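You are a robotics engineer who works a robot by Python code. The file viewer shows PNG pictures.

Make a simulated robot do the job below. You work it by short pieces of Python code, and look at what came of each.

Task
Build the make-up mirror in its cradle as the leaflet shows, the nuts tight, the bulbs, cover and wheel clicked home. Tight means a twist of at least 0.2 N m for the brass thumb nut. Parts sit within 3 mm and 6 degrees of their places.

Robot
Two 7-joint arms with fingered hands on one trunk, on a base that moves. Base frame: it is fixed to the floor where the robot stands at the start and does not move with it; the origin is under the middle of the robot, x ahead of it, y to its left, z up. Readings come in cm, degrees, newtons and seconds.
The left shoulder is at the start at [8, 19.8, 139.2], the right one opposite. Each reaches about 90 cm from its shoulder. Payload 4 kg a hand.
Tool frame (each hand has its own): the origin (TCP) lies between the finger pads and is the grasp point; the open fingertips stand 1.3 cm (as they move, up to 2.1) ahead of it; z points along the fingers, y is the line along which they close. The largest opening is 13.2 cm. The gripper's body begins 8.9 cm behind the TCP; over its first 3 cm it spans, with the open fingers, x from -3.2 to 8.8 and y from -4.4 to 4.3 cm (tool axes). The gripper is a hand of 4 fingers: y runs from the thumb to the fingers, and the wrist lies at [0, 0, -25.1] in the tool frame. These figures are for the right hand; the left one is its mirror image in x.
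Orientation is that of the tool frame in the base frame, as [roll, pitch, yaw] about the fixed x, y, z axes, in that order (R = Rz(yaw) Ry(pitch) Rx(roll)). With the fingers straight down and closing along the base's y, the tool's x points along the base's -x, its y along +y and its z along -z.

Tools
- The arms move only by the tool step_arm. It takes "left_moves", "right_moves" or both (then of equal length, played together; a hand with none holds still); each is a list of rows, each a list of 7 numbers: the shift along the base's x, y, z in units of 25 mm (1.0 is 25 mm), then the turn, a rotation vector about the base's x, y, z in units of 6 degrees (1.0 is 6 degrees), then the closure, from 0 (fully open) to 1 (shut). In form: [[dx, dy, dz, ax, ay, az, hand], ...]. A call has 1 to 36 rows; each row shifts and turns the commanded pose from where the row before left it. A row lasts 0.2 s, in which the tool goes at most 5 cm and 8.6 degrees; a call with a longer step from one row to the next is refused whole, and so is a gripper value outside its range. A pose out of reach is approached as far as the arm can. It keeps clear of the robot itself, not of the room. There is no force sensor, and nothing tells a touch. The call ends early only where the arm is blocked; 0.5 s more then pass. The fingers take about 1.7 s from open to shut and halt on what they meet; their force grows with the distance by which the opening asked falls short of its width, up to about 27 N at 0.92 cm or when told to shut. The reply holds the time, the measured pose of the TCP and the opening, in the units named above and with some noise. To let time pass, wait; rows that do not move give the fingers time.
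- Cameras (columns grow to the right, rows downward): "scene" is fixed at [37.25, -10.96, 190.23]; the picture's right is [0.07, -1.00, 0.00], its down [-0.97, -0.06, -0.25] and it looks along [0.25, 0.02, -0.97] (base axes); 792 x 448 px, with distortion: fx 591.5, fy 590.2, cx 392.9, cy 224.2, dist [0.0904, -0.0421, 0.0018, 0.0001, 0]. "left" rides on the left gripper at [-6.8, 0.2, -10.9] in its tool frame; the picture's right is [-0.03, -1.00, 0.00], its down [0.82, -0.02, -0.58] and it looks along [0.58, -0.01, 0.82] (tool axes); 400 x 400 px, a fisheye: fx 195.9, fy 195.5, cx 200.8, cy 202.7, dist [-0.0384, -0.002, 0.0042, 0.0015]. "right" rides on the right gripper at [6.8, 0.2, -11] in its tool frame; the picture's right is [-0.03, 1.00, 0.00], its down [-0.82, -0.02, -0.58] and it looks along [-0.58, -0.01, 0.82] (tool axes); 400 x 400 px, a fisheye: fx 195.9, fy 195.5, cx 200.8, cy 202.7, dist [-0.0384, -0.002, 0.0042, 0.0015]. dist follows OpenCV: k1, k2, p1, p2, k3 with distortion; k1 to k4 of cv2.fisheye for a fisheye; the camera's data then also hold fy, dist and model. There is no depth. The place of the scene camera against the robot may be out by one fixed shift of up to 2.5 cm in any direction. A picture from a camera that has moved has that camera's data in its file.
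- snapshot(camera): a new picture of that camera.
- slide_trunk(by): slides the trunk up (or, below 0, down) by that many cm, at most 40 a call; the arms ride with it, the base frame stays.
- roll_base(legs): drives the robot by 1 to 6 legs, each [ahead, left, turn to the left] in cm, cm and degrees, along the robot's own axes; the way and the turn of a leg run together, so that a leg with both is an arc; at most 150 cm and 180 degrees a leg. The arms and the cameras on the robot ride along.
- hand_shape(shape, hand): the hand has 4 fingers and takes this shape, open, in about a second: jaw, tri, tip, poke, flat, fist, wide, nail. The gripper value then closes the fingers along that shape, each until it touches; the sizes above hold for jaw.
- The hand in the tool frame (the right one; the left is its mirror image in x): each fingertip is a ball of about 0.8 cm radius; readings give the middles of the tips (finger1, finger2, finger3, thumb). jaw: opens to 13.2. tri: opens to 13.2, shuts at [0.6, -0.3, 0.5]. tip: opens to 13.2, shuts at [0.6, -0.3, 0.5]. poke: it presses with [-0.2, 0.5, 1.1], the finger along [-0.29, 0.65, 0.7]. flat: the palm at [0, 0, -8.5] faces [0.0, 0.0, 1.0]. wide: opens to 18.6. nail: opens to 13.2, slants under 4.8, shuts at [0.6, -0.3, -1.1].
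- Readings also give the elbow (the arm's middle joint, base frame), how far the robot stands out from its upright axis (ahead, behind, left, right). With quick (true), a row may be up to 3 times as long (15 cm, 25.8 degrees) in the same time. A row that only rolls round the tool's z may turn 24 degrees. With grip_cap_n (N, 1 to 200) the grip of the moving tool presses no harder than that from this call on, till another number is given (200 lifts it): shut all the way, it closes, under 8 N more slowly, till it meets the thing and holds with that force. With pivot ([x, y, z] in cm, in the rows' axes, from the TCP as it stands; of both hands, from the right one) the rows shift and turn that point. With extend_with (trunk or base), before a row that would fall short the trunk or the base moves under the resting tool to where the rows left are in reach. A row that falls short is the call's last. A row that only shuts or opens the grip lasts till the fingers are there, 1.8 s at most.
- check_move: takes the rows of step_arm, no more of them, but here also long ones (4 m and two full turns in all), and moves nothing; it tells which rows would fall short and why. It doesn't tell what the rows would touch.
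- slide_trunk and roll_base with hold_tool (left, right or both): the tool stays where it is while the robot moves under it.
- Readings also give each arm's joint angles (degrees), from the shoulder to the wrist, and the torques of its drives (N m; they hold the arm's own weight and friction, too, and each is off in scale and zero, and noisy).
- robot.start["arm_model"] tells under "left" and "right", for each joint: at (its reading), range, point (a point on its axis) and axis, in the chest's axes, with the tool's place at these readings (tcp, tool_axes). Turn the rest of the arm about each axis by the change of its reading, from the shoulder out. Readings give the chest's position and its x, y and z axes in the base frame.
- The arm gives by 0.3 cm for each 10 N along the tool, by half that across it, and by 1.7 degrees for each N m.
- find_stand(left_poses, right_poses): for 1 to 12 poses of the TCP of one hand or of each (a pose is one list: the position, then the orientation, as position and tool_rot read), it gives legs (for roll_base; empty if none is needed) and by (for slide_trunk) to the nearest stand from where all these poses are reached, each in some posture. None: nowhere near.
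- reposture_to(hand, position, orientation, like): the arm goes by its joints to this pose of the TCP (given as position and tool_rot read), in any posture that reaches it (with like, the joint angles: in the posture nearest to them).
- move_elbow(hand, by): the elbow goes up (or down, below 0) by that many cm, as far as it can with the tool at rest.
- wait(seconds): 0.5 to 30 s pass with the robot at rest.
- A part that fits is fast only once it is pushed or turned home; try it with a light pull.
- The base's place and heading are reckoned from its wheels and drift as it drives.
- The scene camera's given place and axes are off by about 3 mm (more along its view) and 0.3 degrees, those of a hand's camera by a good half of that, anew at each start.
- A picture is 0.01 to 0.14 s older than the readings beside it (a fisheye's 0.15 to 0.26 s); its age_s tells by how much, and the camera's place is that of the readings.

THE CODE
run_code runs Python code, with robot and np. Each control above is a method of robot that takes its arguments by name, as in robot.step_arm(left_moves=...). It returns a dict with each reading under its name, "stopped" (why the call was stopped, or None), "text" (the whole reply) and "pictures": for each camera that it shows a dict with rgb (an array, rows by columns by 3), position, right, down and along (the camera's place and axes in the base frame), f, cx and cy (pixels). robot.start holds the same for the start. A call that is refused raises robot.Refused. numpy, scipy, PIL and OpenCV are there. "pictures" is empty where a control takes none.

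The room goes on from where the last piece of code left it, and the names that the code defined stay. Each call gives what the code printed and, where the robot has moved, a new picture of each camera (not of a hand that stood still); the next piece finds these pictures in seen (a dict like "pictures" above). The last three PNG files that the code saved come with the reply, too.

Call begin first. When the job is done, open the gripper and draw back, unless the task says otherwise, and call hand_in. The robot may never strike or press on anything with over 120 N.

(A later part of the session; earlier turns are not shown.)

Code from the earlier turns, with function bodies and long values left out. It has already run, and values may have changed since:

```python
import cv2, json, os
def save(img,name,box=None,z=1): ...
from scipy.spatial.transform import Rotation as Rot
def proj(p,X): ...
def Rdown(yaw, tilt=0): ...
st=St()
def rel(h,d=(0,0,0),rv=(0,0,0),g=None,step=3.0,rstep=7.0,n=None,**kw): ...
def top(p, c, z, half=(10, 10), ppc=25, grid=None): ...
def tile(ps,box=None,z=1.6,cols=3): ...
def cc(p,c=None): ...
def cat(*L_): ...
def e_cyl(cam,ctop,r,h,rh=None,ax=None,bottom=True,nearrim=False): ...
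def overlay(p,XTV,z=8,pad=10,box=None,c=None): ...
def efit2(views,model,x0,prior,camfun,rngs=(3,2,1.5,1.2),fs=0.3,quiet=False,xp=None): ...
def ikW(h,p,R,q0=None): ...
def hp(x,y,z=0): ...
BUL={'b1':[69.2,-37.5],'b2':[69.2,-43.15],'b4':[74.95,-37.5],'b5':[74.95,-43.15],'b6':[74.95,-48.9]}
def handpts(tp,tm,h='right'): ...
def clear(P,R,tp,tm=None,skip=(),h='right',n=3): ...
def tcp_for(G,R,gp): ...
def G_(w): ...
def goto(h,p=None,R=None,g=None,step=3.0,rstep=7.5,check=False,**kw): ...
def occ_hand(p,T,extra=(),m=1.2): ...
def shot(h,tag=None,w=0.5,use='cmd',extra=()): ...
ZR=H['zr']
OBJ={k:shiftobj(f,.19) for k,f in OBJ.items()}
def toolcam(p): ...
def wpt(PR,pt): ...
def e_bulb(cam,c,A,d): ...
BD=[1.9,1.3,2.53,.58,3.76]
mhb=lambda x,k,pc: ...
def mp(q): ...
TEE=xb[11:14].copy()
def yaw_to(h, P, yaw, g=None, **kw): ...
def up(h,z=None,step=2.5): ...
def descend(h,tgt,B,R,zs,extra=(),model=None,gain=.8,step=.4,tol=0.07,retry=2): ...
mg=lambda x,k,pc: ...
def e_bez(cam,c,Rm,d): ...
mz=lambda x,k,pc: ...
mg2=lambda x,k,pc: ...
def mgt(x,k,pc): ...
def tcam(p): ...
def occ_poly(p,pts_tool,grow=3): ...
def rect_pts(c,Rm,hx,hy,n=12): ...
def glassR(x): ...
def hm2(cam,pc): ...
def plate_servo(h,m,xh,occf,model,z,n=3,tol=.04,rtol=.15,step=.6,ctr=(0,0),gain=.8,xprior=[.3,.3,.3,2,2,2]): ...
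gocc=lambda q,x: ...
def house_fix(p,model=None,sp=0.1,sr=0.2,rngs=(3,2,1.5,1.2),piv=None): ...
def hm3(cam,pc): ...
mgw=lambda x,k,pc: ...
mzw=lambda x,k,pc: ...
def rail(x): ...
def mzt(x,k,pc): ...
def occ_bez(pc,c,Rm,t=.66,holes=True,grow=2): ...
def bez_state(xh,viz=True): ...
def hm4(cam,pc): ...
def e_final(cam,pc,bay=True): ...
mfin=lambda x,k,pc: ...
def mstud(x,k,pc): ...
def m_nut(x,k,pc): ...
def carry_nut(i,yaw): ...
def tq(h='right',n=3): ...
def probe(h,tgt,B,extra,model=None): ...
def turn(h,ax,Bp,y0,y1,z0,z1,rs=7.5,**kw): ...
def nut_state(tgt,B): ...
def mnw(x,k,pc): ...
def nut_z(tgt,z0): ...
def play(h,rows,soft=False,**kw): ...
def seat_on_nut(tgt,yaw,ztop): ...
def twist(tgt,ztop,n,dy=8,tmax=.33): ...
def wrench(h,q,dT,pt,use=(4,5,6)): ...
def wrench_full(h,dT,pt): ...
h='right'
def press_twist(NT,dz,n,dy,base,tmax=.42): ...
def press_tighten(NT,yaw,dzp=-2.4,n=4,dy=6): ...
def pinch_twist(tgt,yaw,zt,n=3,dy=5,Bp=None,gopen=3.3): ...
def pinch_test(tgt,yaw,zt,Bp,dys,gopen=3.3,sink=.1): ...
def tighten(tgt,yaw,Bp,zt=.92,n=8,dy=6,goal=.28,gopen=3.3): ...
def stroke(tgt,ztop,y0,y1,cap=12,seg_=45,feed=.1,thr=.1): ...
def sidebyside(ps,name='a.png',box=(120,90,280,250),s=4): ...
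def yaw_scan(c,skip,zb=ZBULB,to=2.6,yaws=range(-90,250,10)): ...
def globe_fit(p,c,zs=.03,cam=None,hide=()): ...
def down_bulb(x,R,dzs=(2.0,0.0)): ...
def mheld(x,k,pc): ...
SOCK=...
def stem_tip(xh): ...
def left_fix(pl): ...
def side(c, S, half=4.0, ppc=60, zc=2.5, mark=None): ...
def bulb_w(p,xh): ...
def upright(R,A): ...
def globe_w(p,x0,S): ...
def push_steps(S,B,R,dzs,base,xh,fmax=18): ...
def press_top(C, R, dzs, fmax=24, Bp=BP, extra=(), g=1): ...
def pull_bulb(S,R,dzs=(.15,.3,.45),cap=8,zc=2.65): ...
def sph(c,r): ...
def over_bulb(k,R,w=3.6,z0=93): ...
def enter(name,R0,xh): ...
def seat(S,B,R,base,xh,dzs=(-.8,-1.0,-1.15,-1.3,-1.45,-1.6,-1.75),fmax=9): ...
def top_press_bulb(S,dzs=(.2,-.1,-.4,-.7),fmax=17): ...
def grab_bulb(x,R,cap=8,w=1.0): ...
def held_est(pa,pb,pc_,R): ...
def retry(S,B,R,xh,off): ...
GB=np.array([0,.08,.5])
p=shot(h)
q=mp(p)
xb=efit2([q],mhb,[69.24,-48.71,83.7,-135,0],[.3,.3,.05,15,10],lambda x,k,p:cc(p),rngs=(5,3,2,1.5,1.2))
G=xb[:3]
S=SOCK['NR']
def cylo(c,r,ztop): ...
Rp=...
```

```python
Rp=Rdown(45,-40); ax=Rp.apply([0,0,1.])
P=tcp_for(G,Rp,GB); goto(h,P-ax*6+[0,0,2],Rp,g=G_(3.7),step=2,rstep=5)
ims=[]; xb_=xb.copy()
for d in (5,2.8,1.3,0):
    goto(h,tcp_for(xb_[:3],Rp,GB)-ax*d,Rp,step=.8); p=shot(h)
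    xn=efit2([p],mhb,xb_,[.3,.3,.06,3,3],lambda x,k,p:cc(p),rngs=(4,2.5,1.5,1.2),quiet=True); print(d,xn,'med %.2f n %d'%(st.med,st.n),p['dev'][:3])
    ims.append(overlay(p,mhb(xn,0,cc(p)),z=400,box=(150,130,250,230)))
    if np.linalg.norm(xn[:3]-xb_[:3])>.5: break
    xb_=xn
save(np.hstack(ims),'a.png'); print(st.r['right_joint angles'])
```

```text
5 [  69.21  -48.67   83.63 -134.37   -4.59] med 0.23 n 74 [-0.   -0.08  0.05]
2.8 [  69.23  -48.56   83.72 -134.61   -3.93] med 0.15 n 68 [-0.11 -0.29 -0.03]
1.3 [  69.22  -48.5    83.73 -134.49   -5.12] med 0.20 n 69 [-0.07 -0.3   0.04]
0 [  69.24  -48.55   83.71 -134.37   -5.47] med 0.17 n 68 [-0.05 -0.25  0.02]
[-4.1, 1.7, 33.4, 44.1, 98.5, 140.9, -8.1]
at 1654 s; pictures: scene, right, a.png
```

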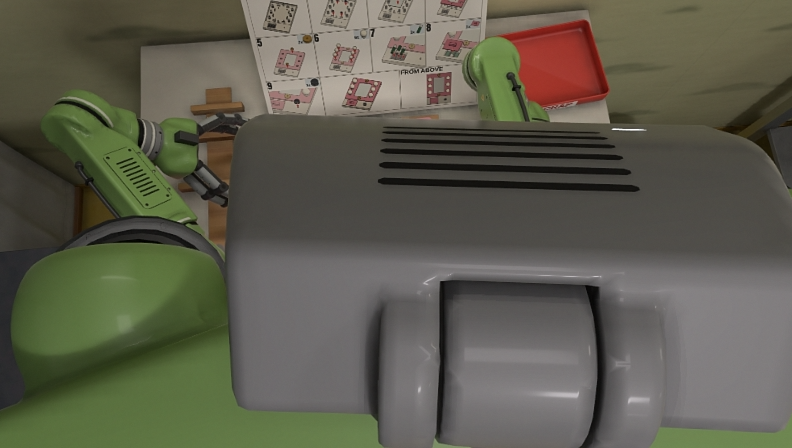

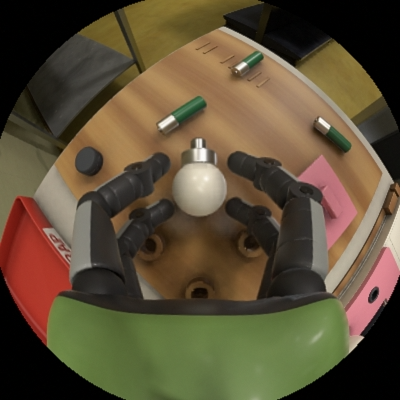

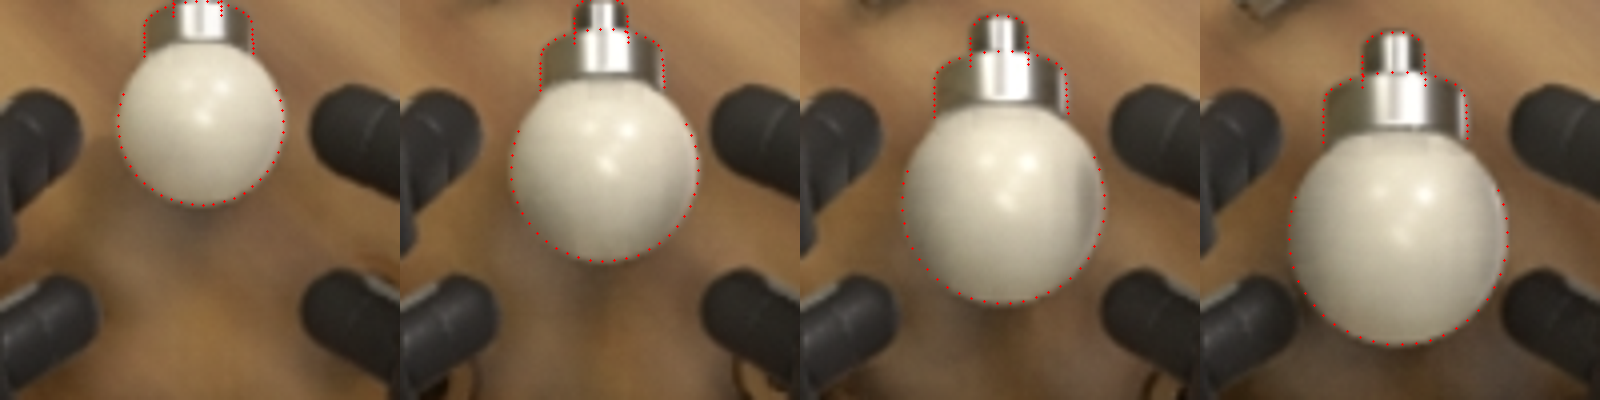

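```python
goto(h,tcp_for(xb_[:3],Rp,GB),Rp,step=.3); rel(h,g=1,grip_cap_n=8); pb=shot(h); print(pb['tips'][:,1])
def held6(p,x0):
    q=toolcam(p); q['occ']=occ_hand(p,p['tips'],(),m=1.0)
    x=efit2([q],mheld,x0,[.2,.2,.05,.2,.1],lambda x,k,p:p,rngs=(4,2.5,1.5,1.2),quiet=True); print('held',x,'angle %.1f'%np.degrees(np.arctan(x[3])),'med %.2f'%st.med,st.sd)
    return x,overlay(q,mheld(x,0,q),z=500,box=(155,130,245,220))
xh,im0=held6(pb,[0,.08,.45,.95,0])
rel(h,[0,0,2.5],step=.6); pc_=shot(h); print(pc_['tips'][:,1]); xh,im=held6(pc_,xh); save(np.hstack([im0,im]),'a.png')
```

```text
[ 1.49  1.4  -1.19 -1.19]
held [0.01 0.08 0.41 0.83 0.05] angle 39.8 med 0.23 [0.02 0.01 0.03 0.02 0.  ]
[ 1.49  1.4  -1.19 -1.19]
held [0.01 0.04 0.39 0.8  0.05] angle 38.8 med 0.21 [0.02 0.01 0.03 0.02 0.01]
at 1658 s; pictures: scene, right, a.png
```

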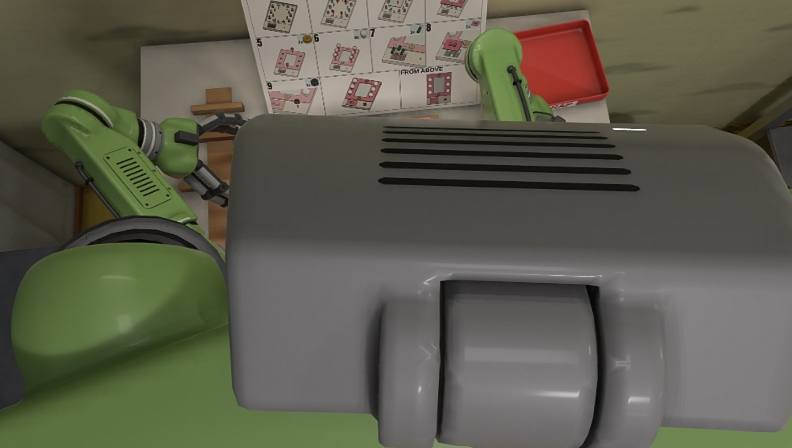

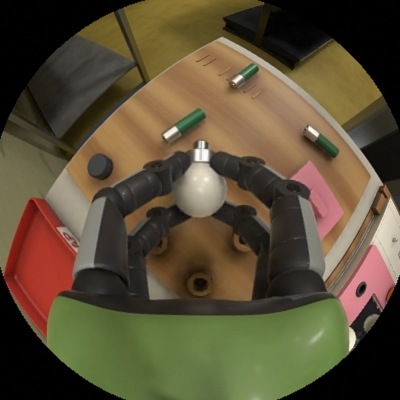

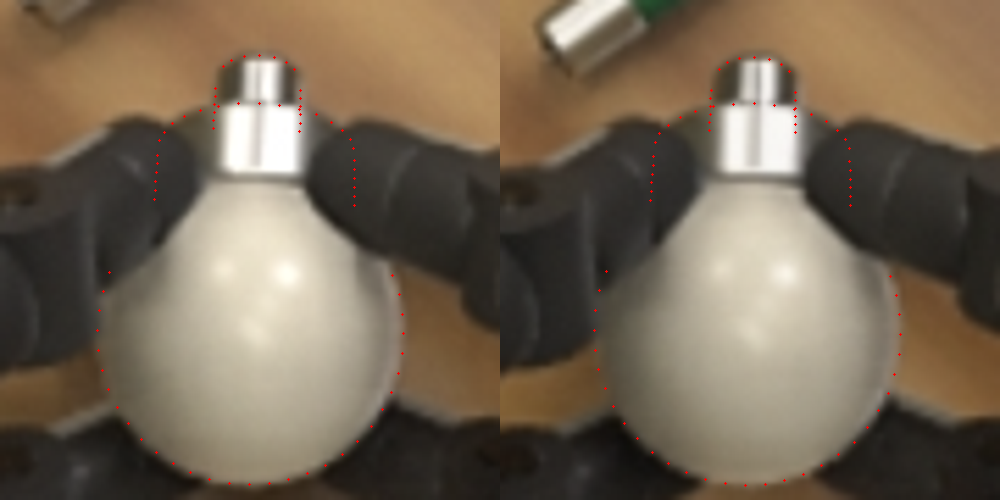

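```python
OBJ.pop('b3'); OBJ.pop('b3s')
goto(h,[69.5,-48,92],Rp,step=1.5); goto(h,[70,-42,94],Rdown(45),rstep=6); st.yaw[h]=45
yaw_to(h,[72,-10,94],0)
p=shot(h,use='meas'); print(p['tips'][:,1]); xh,im=held6(p,xh); pl=shot('left'); cl=left_fix(pl)
P_,R_=p['meas']
def mL(x,k,pc):
    A=np.array([x[3],x[4],1.]); A/=np.linalg.norm(A); return e_bulb(pc['position'],P_+R_.apply(x[:3]),R_.apply(A),BD)
q=dict(cl); q['rgb']=pl['rgb']; q['occ']=None
save(np.hstack([overlay(q,mL(xh,0,q),z=500,pad=12),im]),'a.png')
```

```text
[ 1.42  1.3  -1.19 -1.19]
held [ 0.07 -0.08  0.36  0.76  0.07] angle 37.3 med 0.24 [0.02 0.01 0.03 0.02 0.01]
left fix [-0.12  0.08 -0.02  0.01 -0.24  0.06] med 0.22 n 312
at 1665 s; pictures: scene, right, a.png
```

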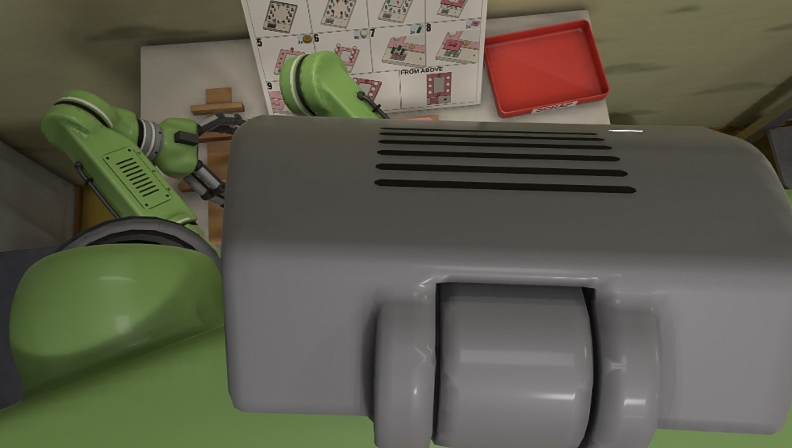

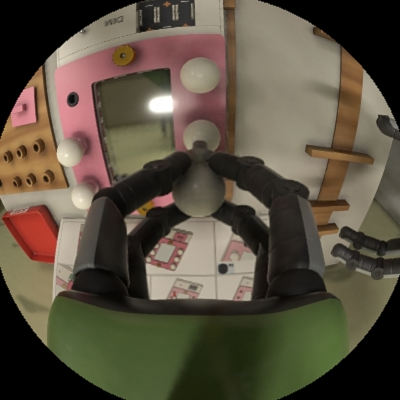

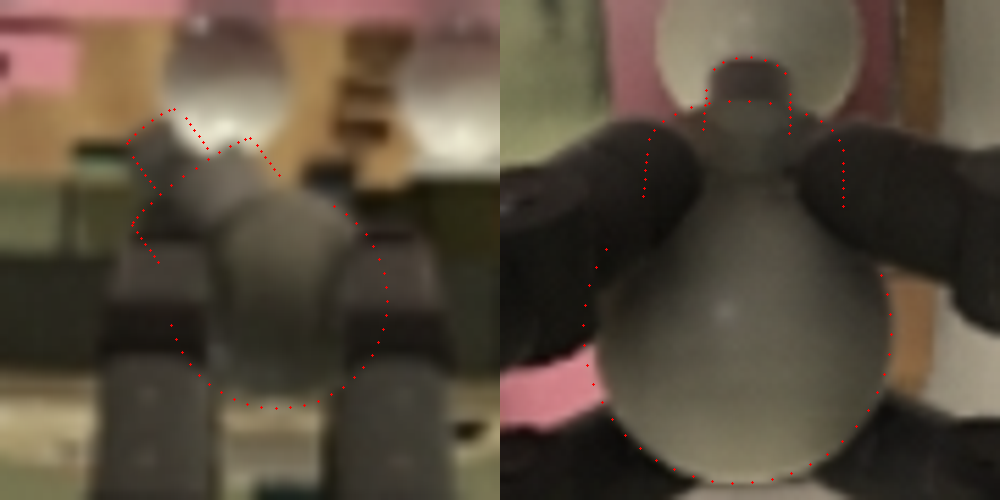

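```python
qr=toolcam(p); qr['occ']=occ_hand(p,p['tips'],(),m=1.05)
# left camera expressed in the right tool frame
ql=dict(q); ql['position']=R_.inv().apply(q['position']-P_)
for k in ('right','down','along'): ql[k]=R_.inv().apply(q[k])
A_=handpts(1.3,1.3)[:-4]; uv=proj(ql,A_[:,:3]); d=np.linalg.norm(A_[:,:3]-ql['position'],axis=1); M=np.zeros((400,400),np.uint8)
for (a,b),r_,dd in zip(uv,A_[:,3],d): cv2.circle(M,(int(round(a)),int(round(b))),int(196*r_/dd)+1,1,-1)
ql['occ']=M>0
def cf(x,k,pp):
    if k==0: return pp
    o=dict(pp); o['position']=pp['position']+[x[5],0,x[6]]; return o
xj=efit2([qr,ql],mheld,[.01,.06,.4,.84,.05,0,0],[.02,.02,.02,.1,.02,.08,.08],cf,rngs=(2,1.5,1.2,1.0)); print(xj,np.degrees(np.arctan(xj[3])),st.sd)
c2=cf(xj,1,ql); save(np.hstack([overlay(c2,mheld(xj,0,c2),z=500,pad=12),overlay(qr,mheld(xj,0,qr),z=500,box=(155,130,245,220))]),'a.png')
for yaw in (70,80,90):
    Ri=Rdown(yaw,40); P=tcp_for(SOCK['NR']+[0,0,2.7],Ri,GB); print(yaw,clear(P,Ri,2.6),np.round(ikW(h,P,Ri)[0],0),ikW(h,P,Ri)[1]); print(goto(h,P+[0,0,2],Ri,check=True)[:200])
```

```text
fit n 78 med|r| 0.26
[ 0.03  0.04  0.4   0.82  0.02 -0.11  0.08] 39.48177296812318 [0.01 0.01 0.02 0.01 0.01 0.02 0.02]
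70 [(0.65, 'MR'), (0.94, 'bezel'), (2.28, 'deck')] [  2. -10. -12. 127. 164. 126. -23.] 8.815956336037692
right hand would fall short: row 8, 9, 10, 11 (row 8: joint 5 at its end (1 is at the shoulder); short by 1.7 cm and 7.0 degrees; another posture of the arm reaches the last pose; with extend_with the
80 [(0.42, 'MR'), (0.94, 'bezel'), (2.35, 'deck')] [  8.  -7. -12. 120. 164. 135. -43.] 7.103832546730509
right hand would fall short: row 8, 9, 10, 11, 12 (row 8: joint 5 at its end (1 is at the shoulder); short by 1.1 cm and 5.0 degrees; another posture of the arm reaches the last pose; with extend_with
90 [(0.38, 'MR'), (0.94, 'bezel'), (2.49, 'deck')] [  8.  -5. -12. 115. 164. 138. -55.] 5.081145217698881
right hand would fall short: row 8, 9, 10, 11, 12, 13 (row 8: joint 5 at its end (1 is at the shoulder); short by 0.5 cm and 2.0 degrees; another posture of the arm reaches the last pose; with extend_
at 1665 s; pictures: scene, a.png
```

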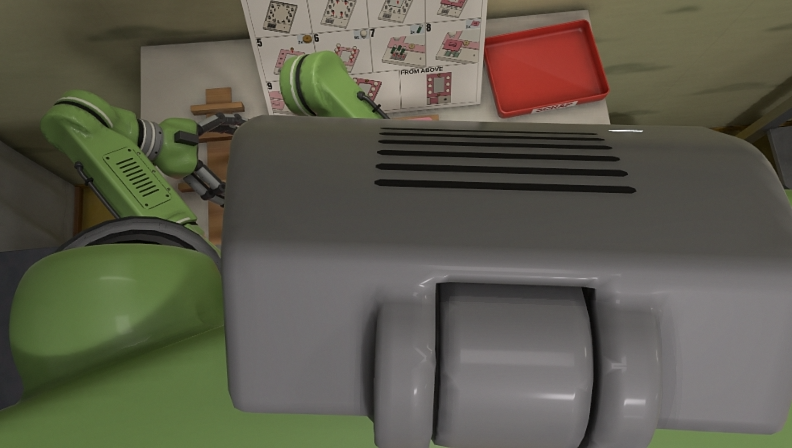

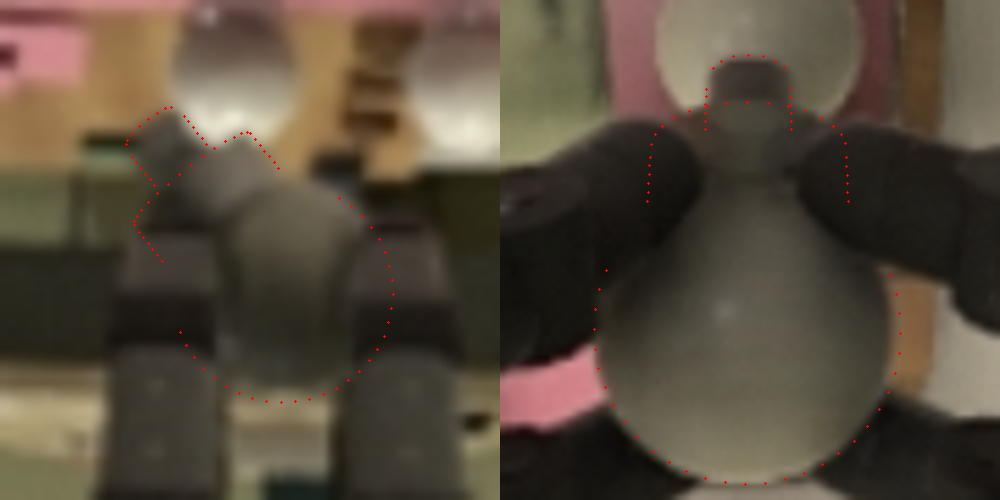

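```python
xh=xj[:5].copy(); xh[4]=.035; B,A=stem_tip(xh)
HOLD={k:np.array([*c,81.94]) for k,c in BUL.items()}; HOLD['b3']=TEE.copy()
def m_hold(cam,pc): return cat(*[e_cyl(cam,c,1.16,1.35,.72,nearrim=True,bottom=False) for c in HOLD.values()])
T5=HOLD['b5']; Ri=upright(Rdown(115,39.5),A); P=tcp_for(T5+[0,0,1.5],Ri,B)
yaw_to(h,[73,-36,94],90); goto(h,[P[0],P[1],94],Rdown(115)); st.yaw[h]=115
print(goto(h,P,Ri,check=True)[:200]); print(clear(tcp_for(T5+[0,0,-1.2],Ri,B),Ri,2.6))
goto(h,P+[0,0,3],Ri,rstep=5); goto(h,P,Ri,step=1)
ex=[(*xh[:3],2.1),(*(xh[:3]+A*2),1.5),(*(xh[:3]+A*3.3),.7)]
p=shot(h,extra=ex); house_fix(p,m_hold); print(st.r['right_joint angles'],p['tips'][:,1]); print('tip err',wpt(p['true'],B)-T5)
x2,im=held6(p,xh); q=dict(p['cam']); save(np.hstack([overlay(q,m_hold(q['position'],q),z=700,box=(120,80,280,240)),cv2.resize(im,(700,700))]),'a.png')
```

```text
every row is in reach
right fingertips at the last pose, as now bent (base frame): [[80.7, -32.5, 86.1], [79.1, -30.2, 88.3], [81.2, -28.8, 88.5], [82.9, -31.1, 86.1]]
[(1.27, 'b5h'), (2.19, 'b6h'), (2.45, 'b3h')]
fix [ 0.05 -0.25 -0.05 -0.15  0.35  0.09] vs meas [ 0.1   0.04 -0.11  0.11  0.13  0.1 ] med 0.28 n 154
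[22.4, 9.7, 34.2, 37.8, 152.3, 142.1, -101.1] [ 1.33  1.24 -1.1  -1.19]
tip err [ 0.02 -0.25  1.45]
held [0.04 0.05 0.4  0.75 0.01] angle 36.9 med 0.10 [0.02 0.01 0.03 0.02 0.01]
at 1674 s; pictures: scene, right, a.png
```

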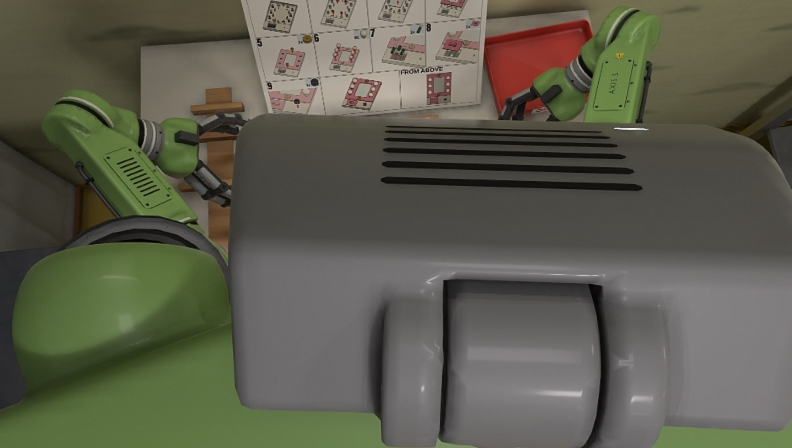

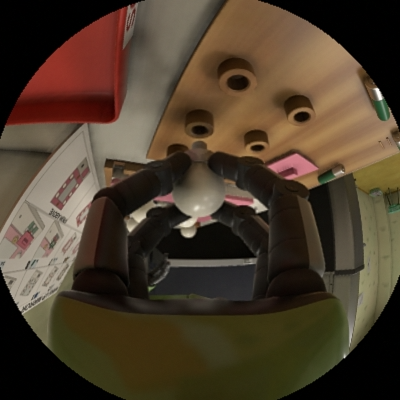

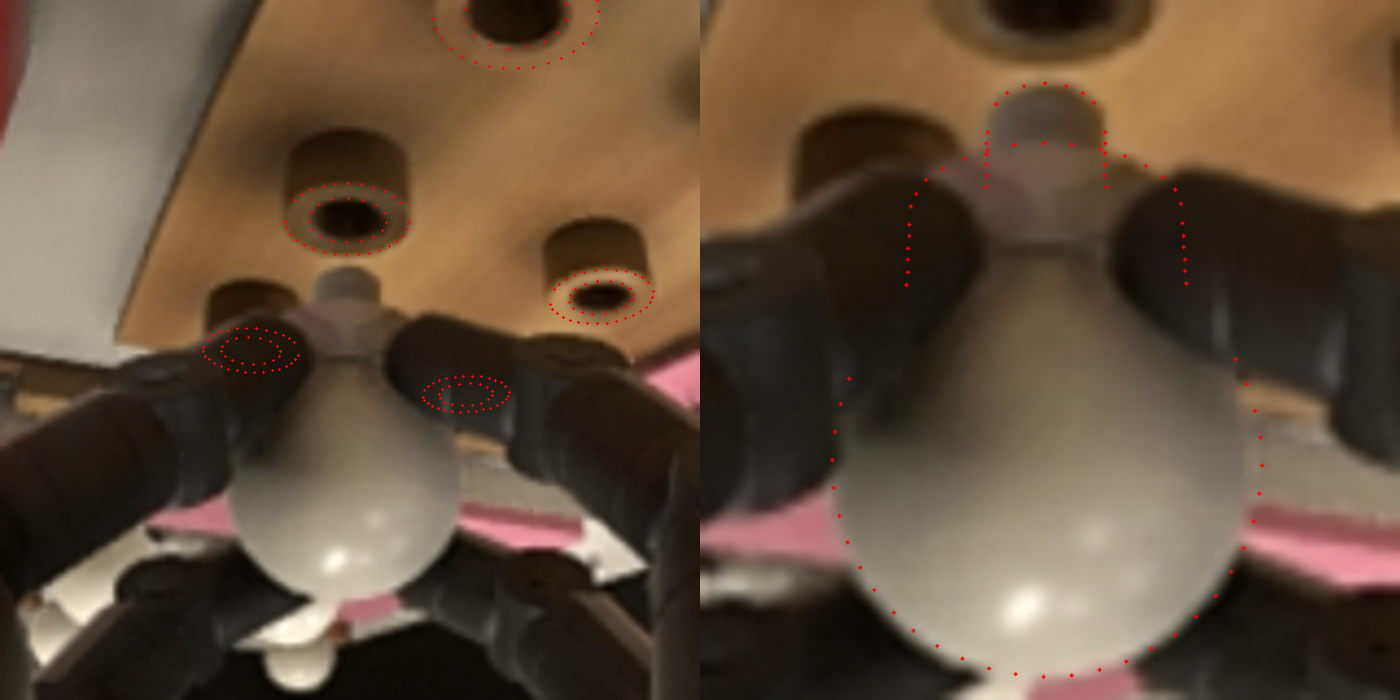

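```python
xh=np.array([.04,.02,.4,np.tan(np.radians(38.3)),.02]); B,A=stem_tip(xh); Ri=upright(Rdown(115,38.3),A)
ims,e=descend(h,T5,B,Ri,[.9,.3],extra=ex,model=m_hold,tol=.06,retry=2)
base=tq(h,2); ok=True
for dz in (0,-.25,-.5,-.8,-1.05):
    goto(h,tcp_for(T5+[0,0,dz],Ri,B),Ri,step=.3); p,e,c=probe(h,T5,B,ex,m_hold); F=wrench_full(h,tq(h,1)-base,T5); x2,im=held6(p,xh); print(dz,'tip',e,'F',F[:3]); ims.append(p)
    if e[2]-dz>.25 or F[2]<-2 or abs(x2[3]-.75)>.12: ok=False; break
save(tile(ims[1:],box=(160,105,240,205),z=4),'a.png'); print(ok)
```

```text
dz 0.9 err [ 0.08 -0.18  0.06] med 0.29
 dz 0.9 err [ 0.07 -0.06 -0.02] med 0.28
 dz 0.9 err [-0.   0.1  0. ] med 0.30
 dz 0.3 err [-0.04 -0.03  0.05] med 0.28
held [ 0.08 -0.03  0.35  0.76  0.04] angle 37.1 med 0.14 [0.02 0.01 0.03 0.02 0.01]
0 tip [ 0.   -0.12  0.06] F [ 0.32  0.36 -0.41]
held [ 0.05 -0.03  0.38  0.95  0.05] angle 43.5 med 0.18 [0.02 0.01 0.03 0.03 0.01]
-0.25 tip [-0.01 -0.1  -0.03] F [-0.22  0.18 -0.16]
False
at 1684 s; pictures: scene, right, a.png
```

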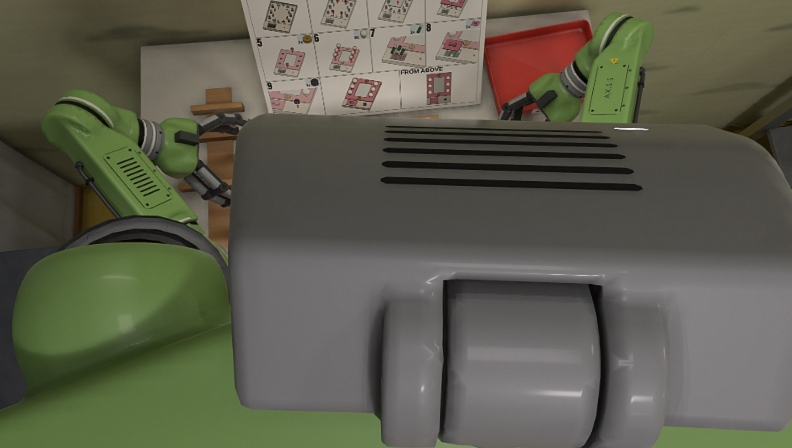

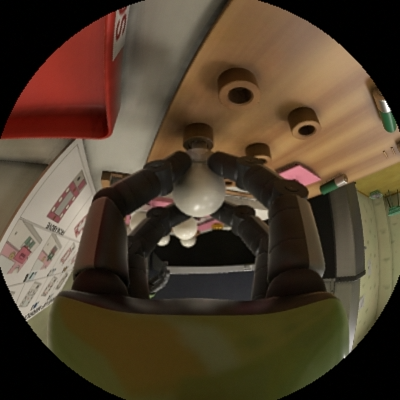

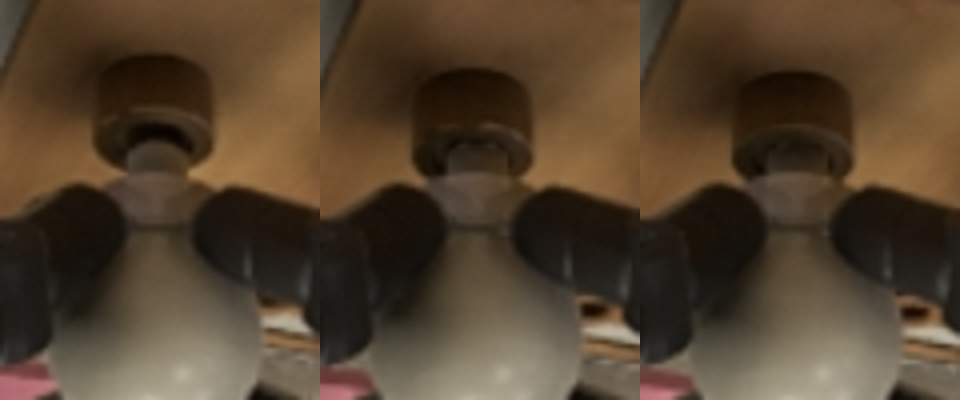

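```python
ims=[]; ok=True
for dz in (-.45,-.7,-.95,-1.15):
    goto(h,tcp_for(T5+[0,0,dz],Ri,B),Ri,step=.3); p,e,c=probe(h,T5,B,ex,m_hold); F=wrench_full(h,tq(h,1)-base,T5); print(dz,'tip',e,'F',F[:3],p['tips'][:,1]); ims.append(p)
    if F[2]<-1.8: ok=False; break
save(tile(ims,box=(160,115,240,225),z=4,cols=4),'a.png'); print(ok)
```

```text
-0.45 tip [ 0.   -0.07 -0.3 ] F [ 0.09  0.1  -0.82] [ 1.34  1.35 -1.21 -1.19]
-0.7 tip [-0.01 -0.04 -0.49] F [ 0.23  0.25 -0.61] [ 1.34  1.35 -1.21 -1.19]
-0.95 tip [-0.03  0.01 -0.77] F [ 0.14  0.18 -0.44] [ 1.28  1.35 -1.25 -1.19]
-1.15 tip [ 0.    0.   -0.87] F [-0.08  0.27 -0.1 ] [ 1.36  1.35 -1.25 -1.19]
True
at 1691 s; pictures: scene, right, a.png
```

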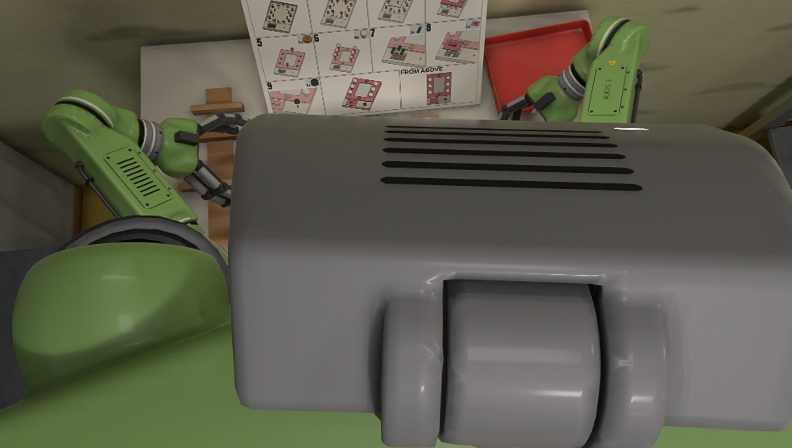

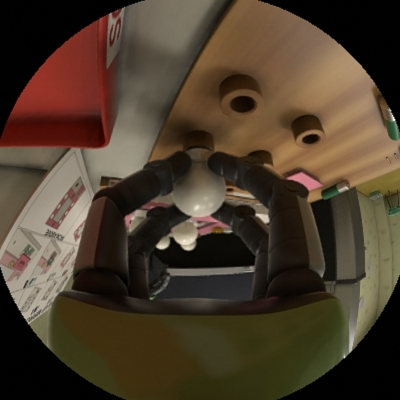

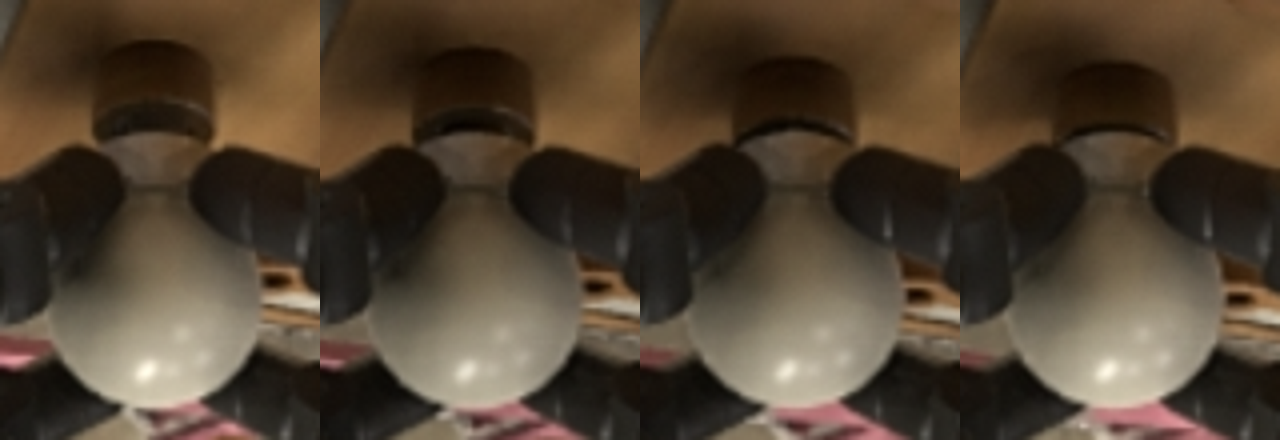

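```python
goto(h,tcp_for(T5+[0,0,-1.35],Ri,B),Ri,step=.3); rel(h,g=G_(3.9)); p1=shot(h)
rel(h,-Ri.apply([0,0,4.5]),step=1); p2=shot(h); rel(h,[0,0,3],step=1.5)
R=Rot.from_euler('y',-4,degrees=True)*Rdown(90); st.yaw[h]=90
goto(h,[75.3,-42.9,92],R,rstep=6)
x,im,p=over_bulb('b5',R,z0=92); x,ims,p=down_bulb(x,R,(2.4,1.2,0))
save(tile([p1,p2,p],box=(140,90,260,240),z=3),'a.png')
```

```text
globe [ 75.3  -42.95  84.57] d [-0.01 -0.05 -0.01] med 0.12 n 41 dev [-0.11 -0.02  0.18 -0.24  0.19  0.07] [4.5, -18.5, 41.6, 79.9, 137.7, 122.7, -47.6]
 dz 2.4 globe [ 75.35 -42.92  84.55] d [ 0.05  0.03 -0.02] med 0.11 n 43 dev [-0.18 -0.04  0.16 -0.31  0.25  0.08]
 dz 1.2 globe [ 75.37 -43.    84.56] d [ 0.03 -0.08 -0.  ] med 0.21 n 43 dev [-0.2   0.04  0.1  -0.14  0.19  0.1 ]
 dz 0 globe [ 75.42 -42.95  84.56] d [ 0.04  0.05 -0.01] med 0.16 n 43 dev [-0.22 -0.07  0.08 -0.21  0.19  0.08]
at 1704 s; pictures: scene, right, a.png
```

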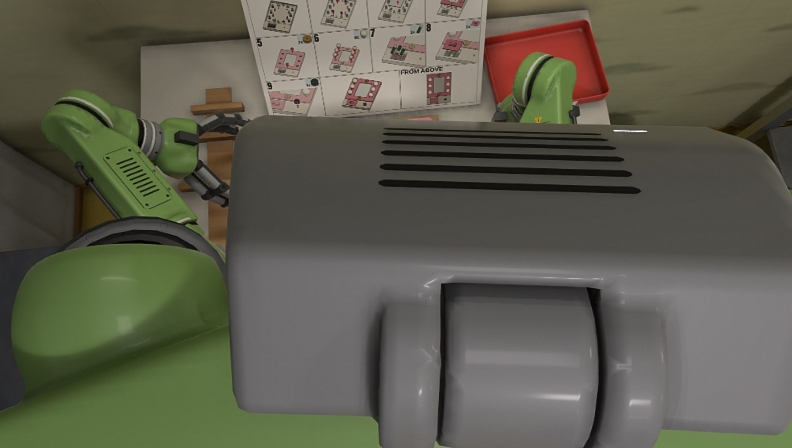

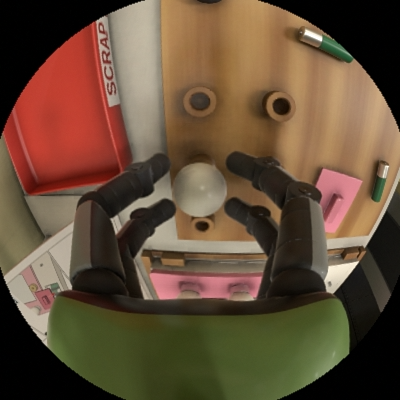

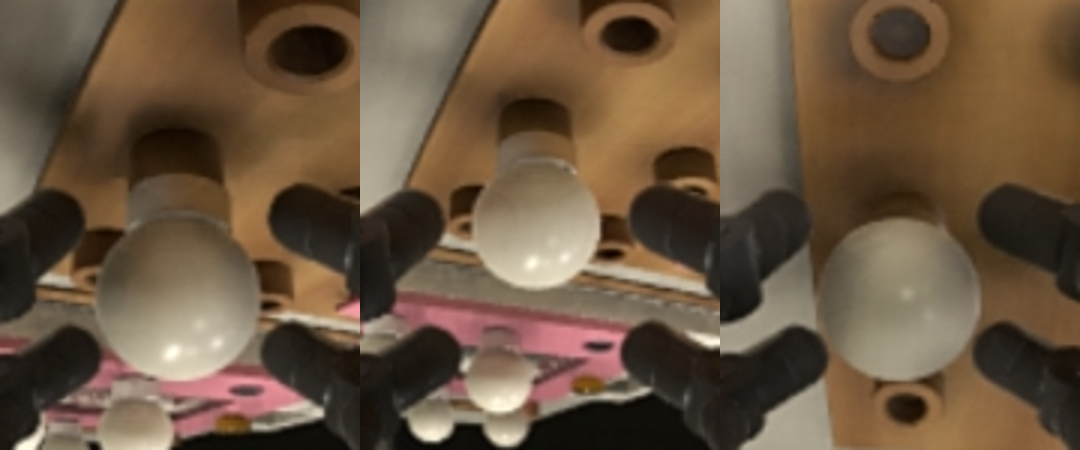

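```python
def enter(name,R0,xh):
    S=SOCK[name]; B,A=stem_tip(xh); R=upright(R0,A); P=tcp_for(S+[0,0,1.5],R,B); ex=[(*xh[:3],2.1)]
    print('clear',clear(tcp_for(S+[0,0,-1.3],R,B),R,2.6,skip=('bezel','deck')))
    goto(h,[P[0],P[1],93.5],R); goto(h,P,R,step=1.5)
    p,e,c=probe(h,S+[0,0,1.5],B,ex); P_,R_=st.cmd[h]; st.cmd[h]=(P_+e*.9,R_)
    ims,e=descend(h,S,B,R,[.8,.3],extra=ex,tol=.06,retry=1)
    pl=shot('left'); cl=left_fix(pl); c_,A_=bulb_w(ims[-1],xh)
    save(np.hstack([side(cl,S),side(cl,S,mark=e_bulb(cl['position'],c_,A_,BD))]),'a.png')
    base=tq(h,2); ok=True
    for dz in (0,-.2,-.5):
        goto(h,tcp_for(S+[0,0,dz],R,B),R,step=.3); p,e,c=probe(h,S,B,ex); F=wrench_full(h,tq(h,1)-base,S); print(dz,'tip',e,'F',F[:3])
        if e[2]-dz>.25 or F[2]<-2.5: ok=False; break
    return S,B,R,base,ok
pa,pb,pc_=grab_bulb(x,R,w=0); xh,im,bad=held_est(pa,pb,pc_,R); save(im,'b.png')
if not bad:
    S,B,R,base,ok=enter('NR',R,xh); print(ok,st.r['right_joint angles'])
    if ok: held,g=seat(S,B,R,base,xh,dzs=(-.85,-1.15,-1.35,-1.5,-1.65),fmax=7)
```

```text
[ 1.37  1.65 -1.59 -1.3 ]
[ 1.37  1.65 -1.59 -1.17]
globe open [-0.04  0.04  0.48] shut [-0.02  0.04  0.42]
prior tilt [-0.    0.07] held [-0.04  0.04  0.46 -0.03  0.07] med 0.18
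clear [(0.53, 'MR'), (3.5, 'board'), (4.56, 'nutA')]
 dz 0.8 err [-0.14  0.05 -0.13] med 0.36
 dz 0.8 err [ 0.05 -0.05 -0.12] med 0.31
 dz 0.3 err [ 0.08 -0.02 -0.11] med 0.32
 dz 0.3 err [-0.04  0.06 -0.18] med 0.34
left fix [-0.2   0.24 -0.08 -0.06 -0.18  0.15] med 0.23 n 316
0 tip [ 0.06 -0.02 -0.05] F [ 0.83  0.22 -1.47]
-0.2 tip [ 0.05  0.07 -0.36] F [ 0.9  -0.26 -0.36]
-0.5 tip [-0.    0.03 -0.69] F [ 0.34 -0.65 -0.89]
True [-30.4, -28.9, 32.6, 95.6, 137.2, 119.0, -10.9]
-0.85 tip [-0.01  0.01 -1.01] F0 -0.8 F [ 0.85  0.17 -1.87] tips [ 1.19  1.4  -1.39 -1.1 ]
-1.15 tip [-0.    0.04 -1.13] F0 -7.3 F [ 0.88  3.   -7.78] tips [ 1.06  1.34 -1.32 -0.99]
pull -1.03 tip [-0.01  0.04 -1.09] F [ 0.53  2.35 -5.48]
pull -0.88 tip [-0.01  0.04 -1.08] F [ 0.4   3.76 -3.25]
pull -0.73 tip [ 0.01  0.03 -1.03] F [-0.37  2.6   0.23]
globe [-0.06 -0.02  2.88] held False
at 1735 s; pictures: scene, right, b.png, a.png
```

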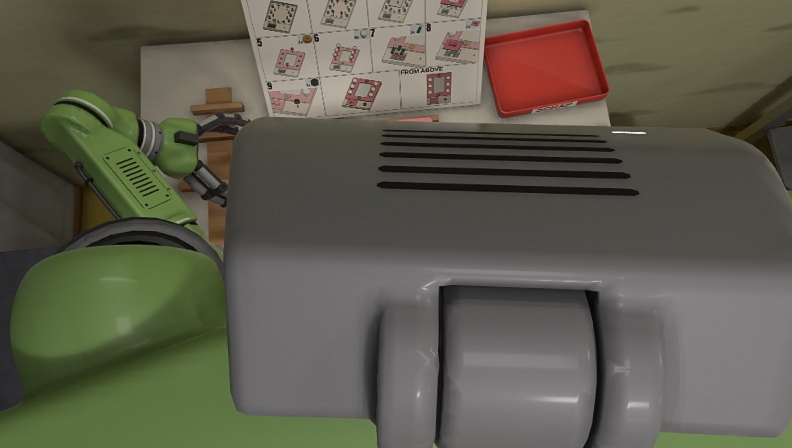

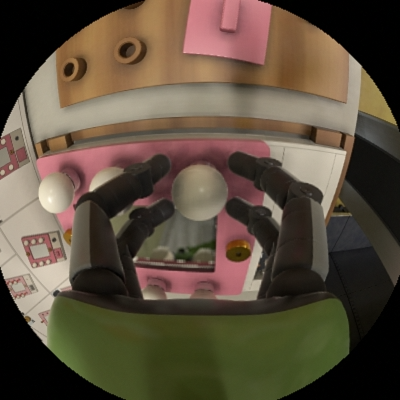

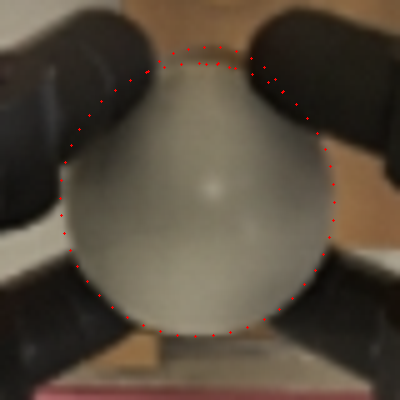

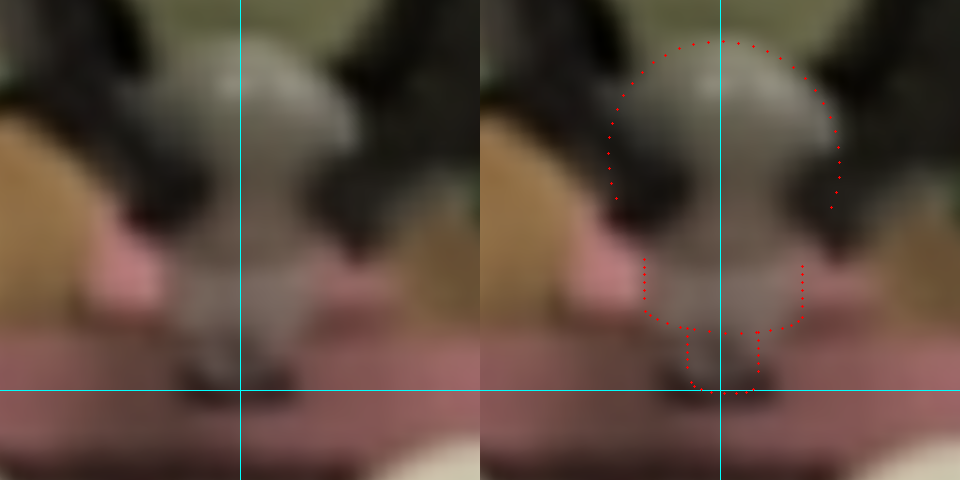

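```python
p=top_press_bulb(S)
R=Rot.from_euler('y',-5,degrees=True)*Rdown(90)
Fs=pull_bulb(S,R); up(h,93.5,step=1.2)
OBJ['NR']=sph(SOCK['NR']+[0,0,2.65],1.9); st.free=[]
pl=shot('left'); save(np.rot90(tile([pl],box=(120,130,290,230),z=7,cols=1),2).copy(),'a.png')
```

```text
press point [1.8  0.16 1.2 ]
 cmd 0.2 at [0.04 0.14 0.36] F0 -0.3 F [-0.18 -0.23  0.07] tipz [0.48 0.37]
 cmd -0.1 at [0.02 0.13 0.27] F0 -6.8 F [ 0.87 -1.68 -5.36] tipz [0.48 0.37]
 cmd -0.4 at [-0.02  0.15  0.21] F0 -13.8 F [  2.46  -0.6  -12.79] tipz [0.35 0.37]
 cmd -0.7 at [-0.04  0.15  0.17] F0 -21.4 F [  3.23   0.79 -20.55] tipz [0.35 0.37]
before: globe [-0.08 -0.05  2.84] e [0.11 0.15 0.11]
 pull 0.15 at [ 0.16  0.2  -0.03] F [ 1.46 -1.88  3.46] tips [ 1.9   1.6  -1.22 -1.28]
 pull 0.3 at [0.16 0.17 0.03] F [ 1.21 -2.65  6.29] tips [ 1.79  1.6  -1.22 -1.28]
after: globe [-0.05 -0.01  2.83]
at 1768 s; pictures: scene, right, a.png
```

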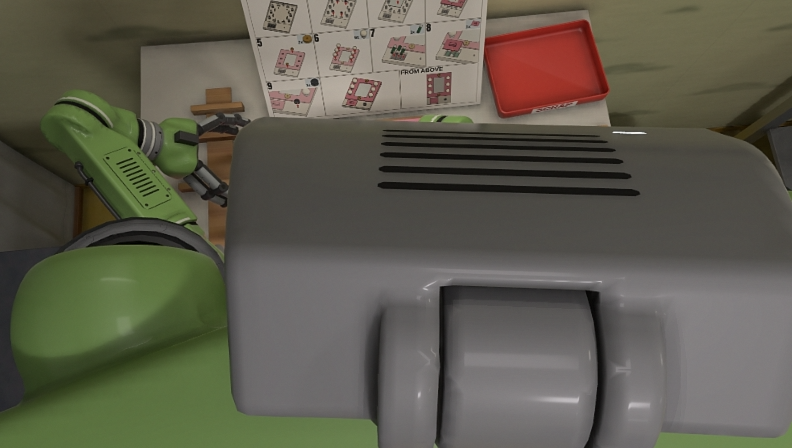

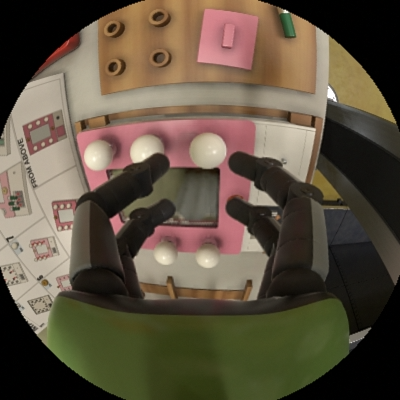

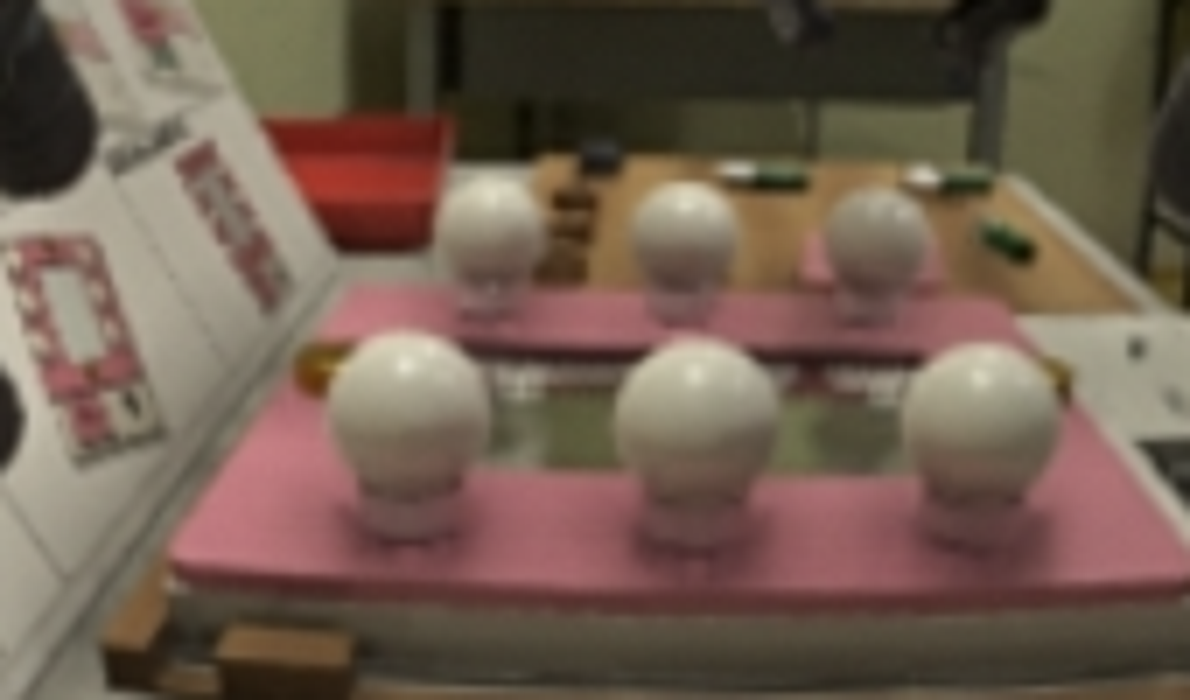

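```python
rel(h,g=G_(7))
BAY=hp(-16.0,4.38); BAY[2]=ZR
yaw_to(h,[58,-15,93],150); yaw_to(h,[BAY[0]-3.5,BAY[1],90],180); goto(h,[BAY[0]-4.5,BAY[1],85.5],step=1.5)
pA=shot(h); house_fix(pA); print(st.r['right_joint angles'])
cA=dict(pA['cam'])
save(top(cA,BAY[:2],81.3,half=(4.5,5),ppc=100,grid=1),'a.png')
```

```text
fix [ 0.16  0.1   0.07 -0.26 -0.45  0.02] vs meas [-0.16  0.25 -0.06  0.15 -0.17  0.04] med 0.24 n 127
[-66.9, -30.8, 40.4, 87.0, 139.1, 119.3, -64.2]
at 1774 s; pictures: scene, right, a.png
```

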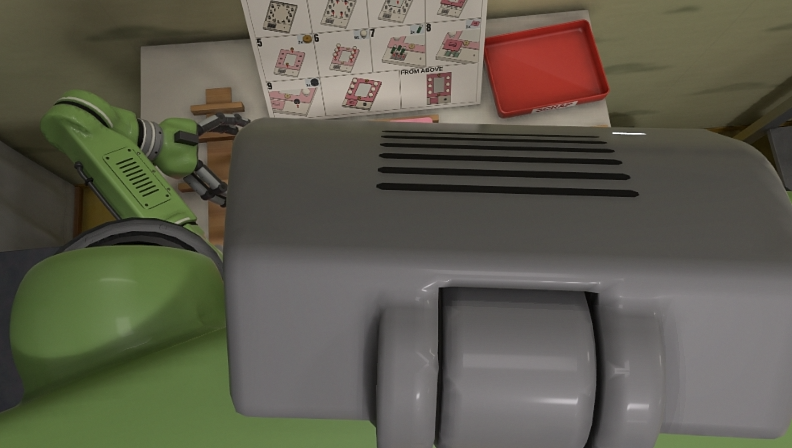

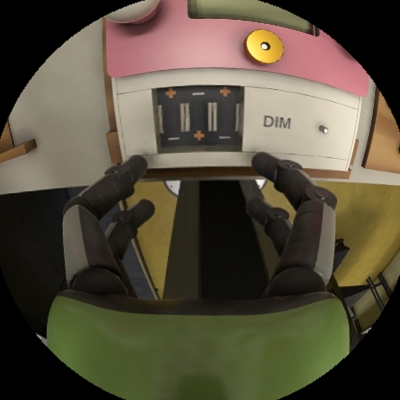

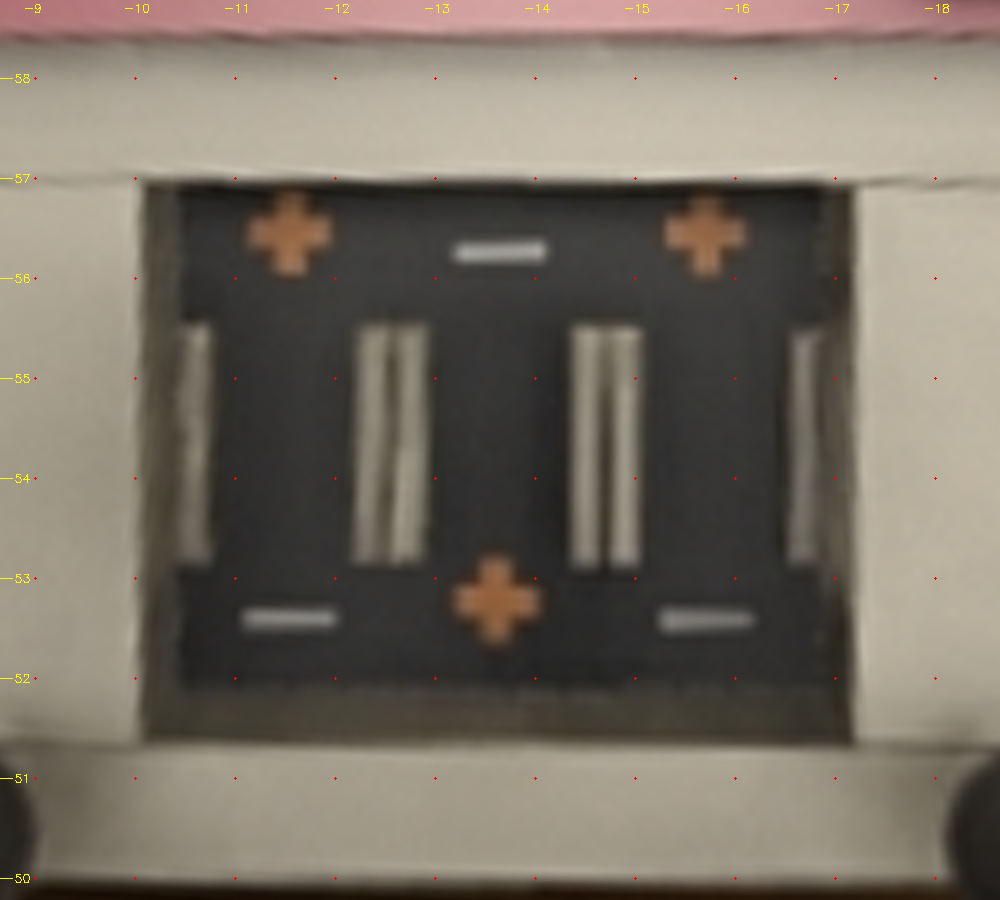

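```python
rel(h,g=G_(8.5)); goto(h,[BAY[0]+1.0,BAY[1]-0,88.0],step=1.5)
pB=shot(h); house_fix(pB)
goto(h,[BAY[0]-1.0,BAY[1]-1,89.5]); yaw_to(h,[BAY[0]-1.5,BAY[1]-1.0,89.5],90,g=G_(5)); goto(h,[BAY[0]-1.0,BAY[1]-1.5,85.0],step=1.5)
pC=shot(h); house_fix(pC); print(st.r['right_joint angles'])
save(np.hstack([tile([pB],box=(150,130,250,210),z=8,cols=1),tile([pC],box=(140,120,240,200),z=8,cols=1)]),'a.png')
```

```text
fix [ 0.11  0.11  0.05 -0.3  -0.08  0.05] vs meas [-0.14  0.14 -0.04  0.05  0.04  0.04] med 0.18 n 155
fix [ 0.38 -0.01  0.09 -0.34  0.49  0.25] vs meas [-0.02  0.11 -0.08 -0.13  0.09  0.04] med 0.19 n 174
[-58.4, -23.6, 28.0, 94.1, 137.9, 122.5, 15.3]
at 1782 s; pictures: scene, right, a.png
```

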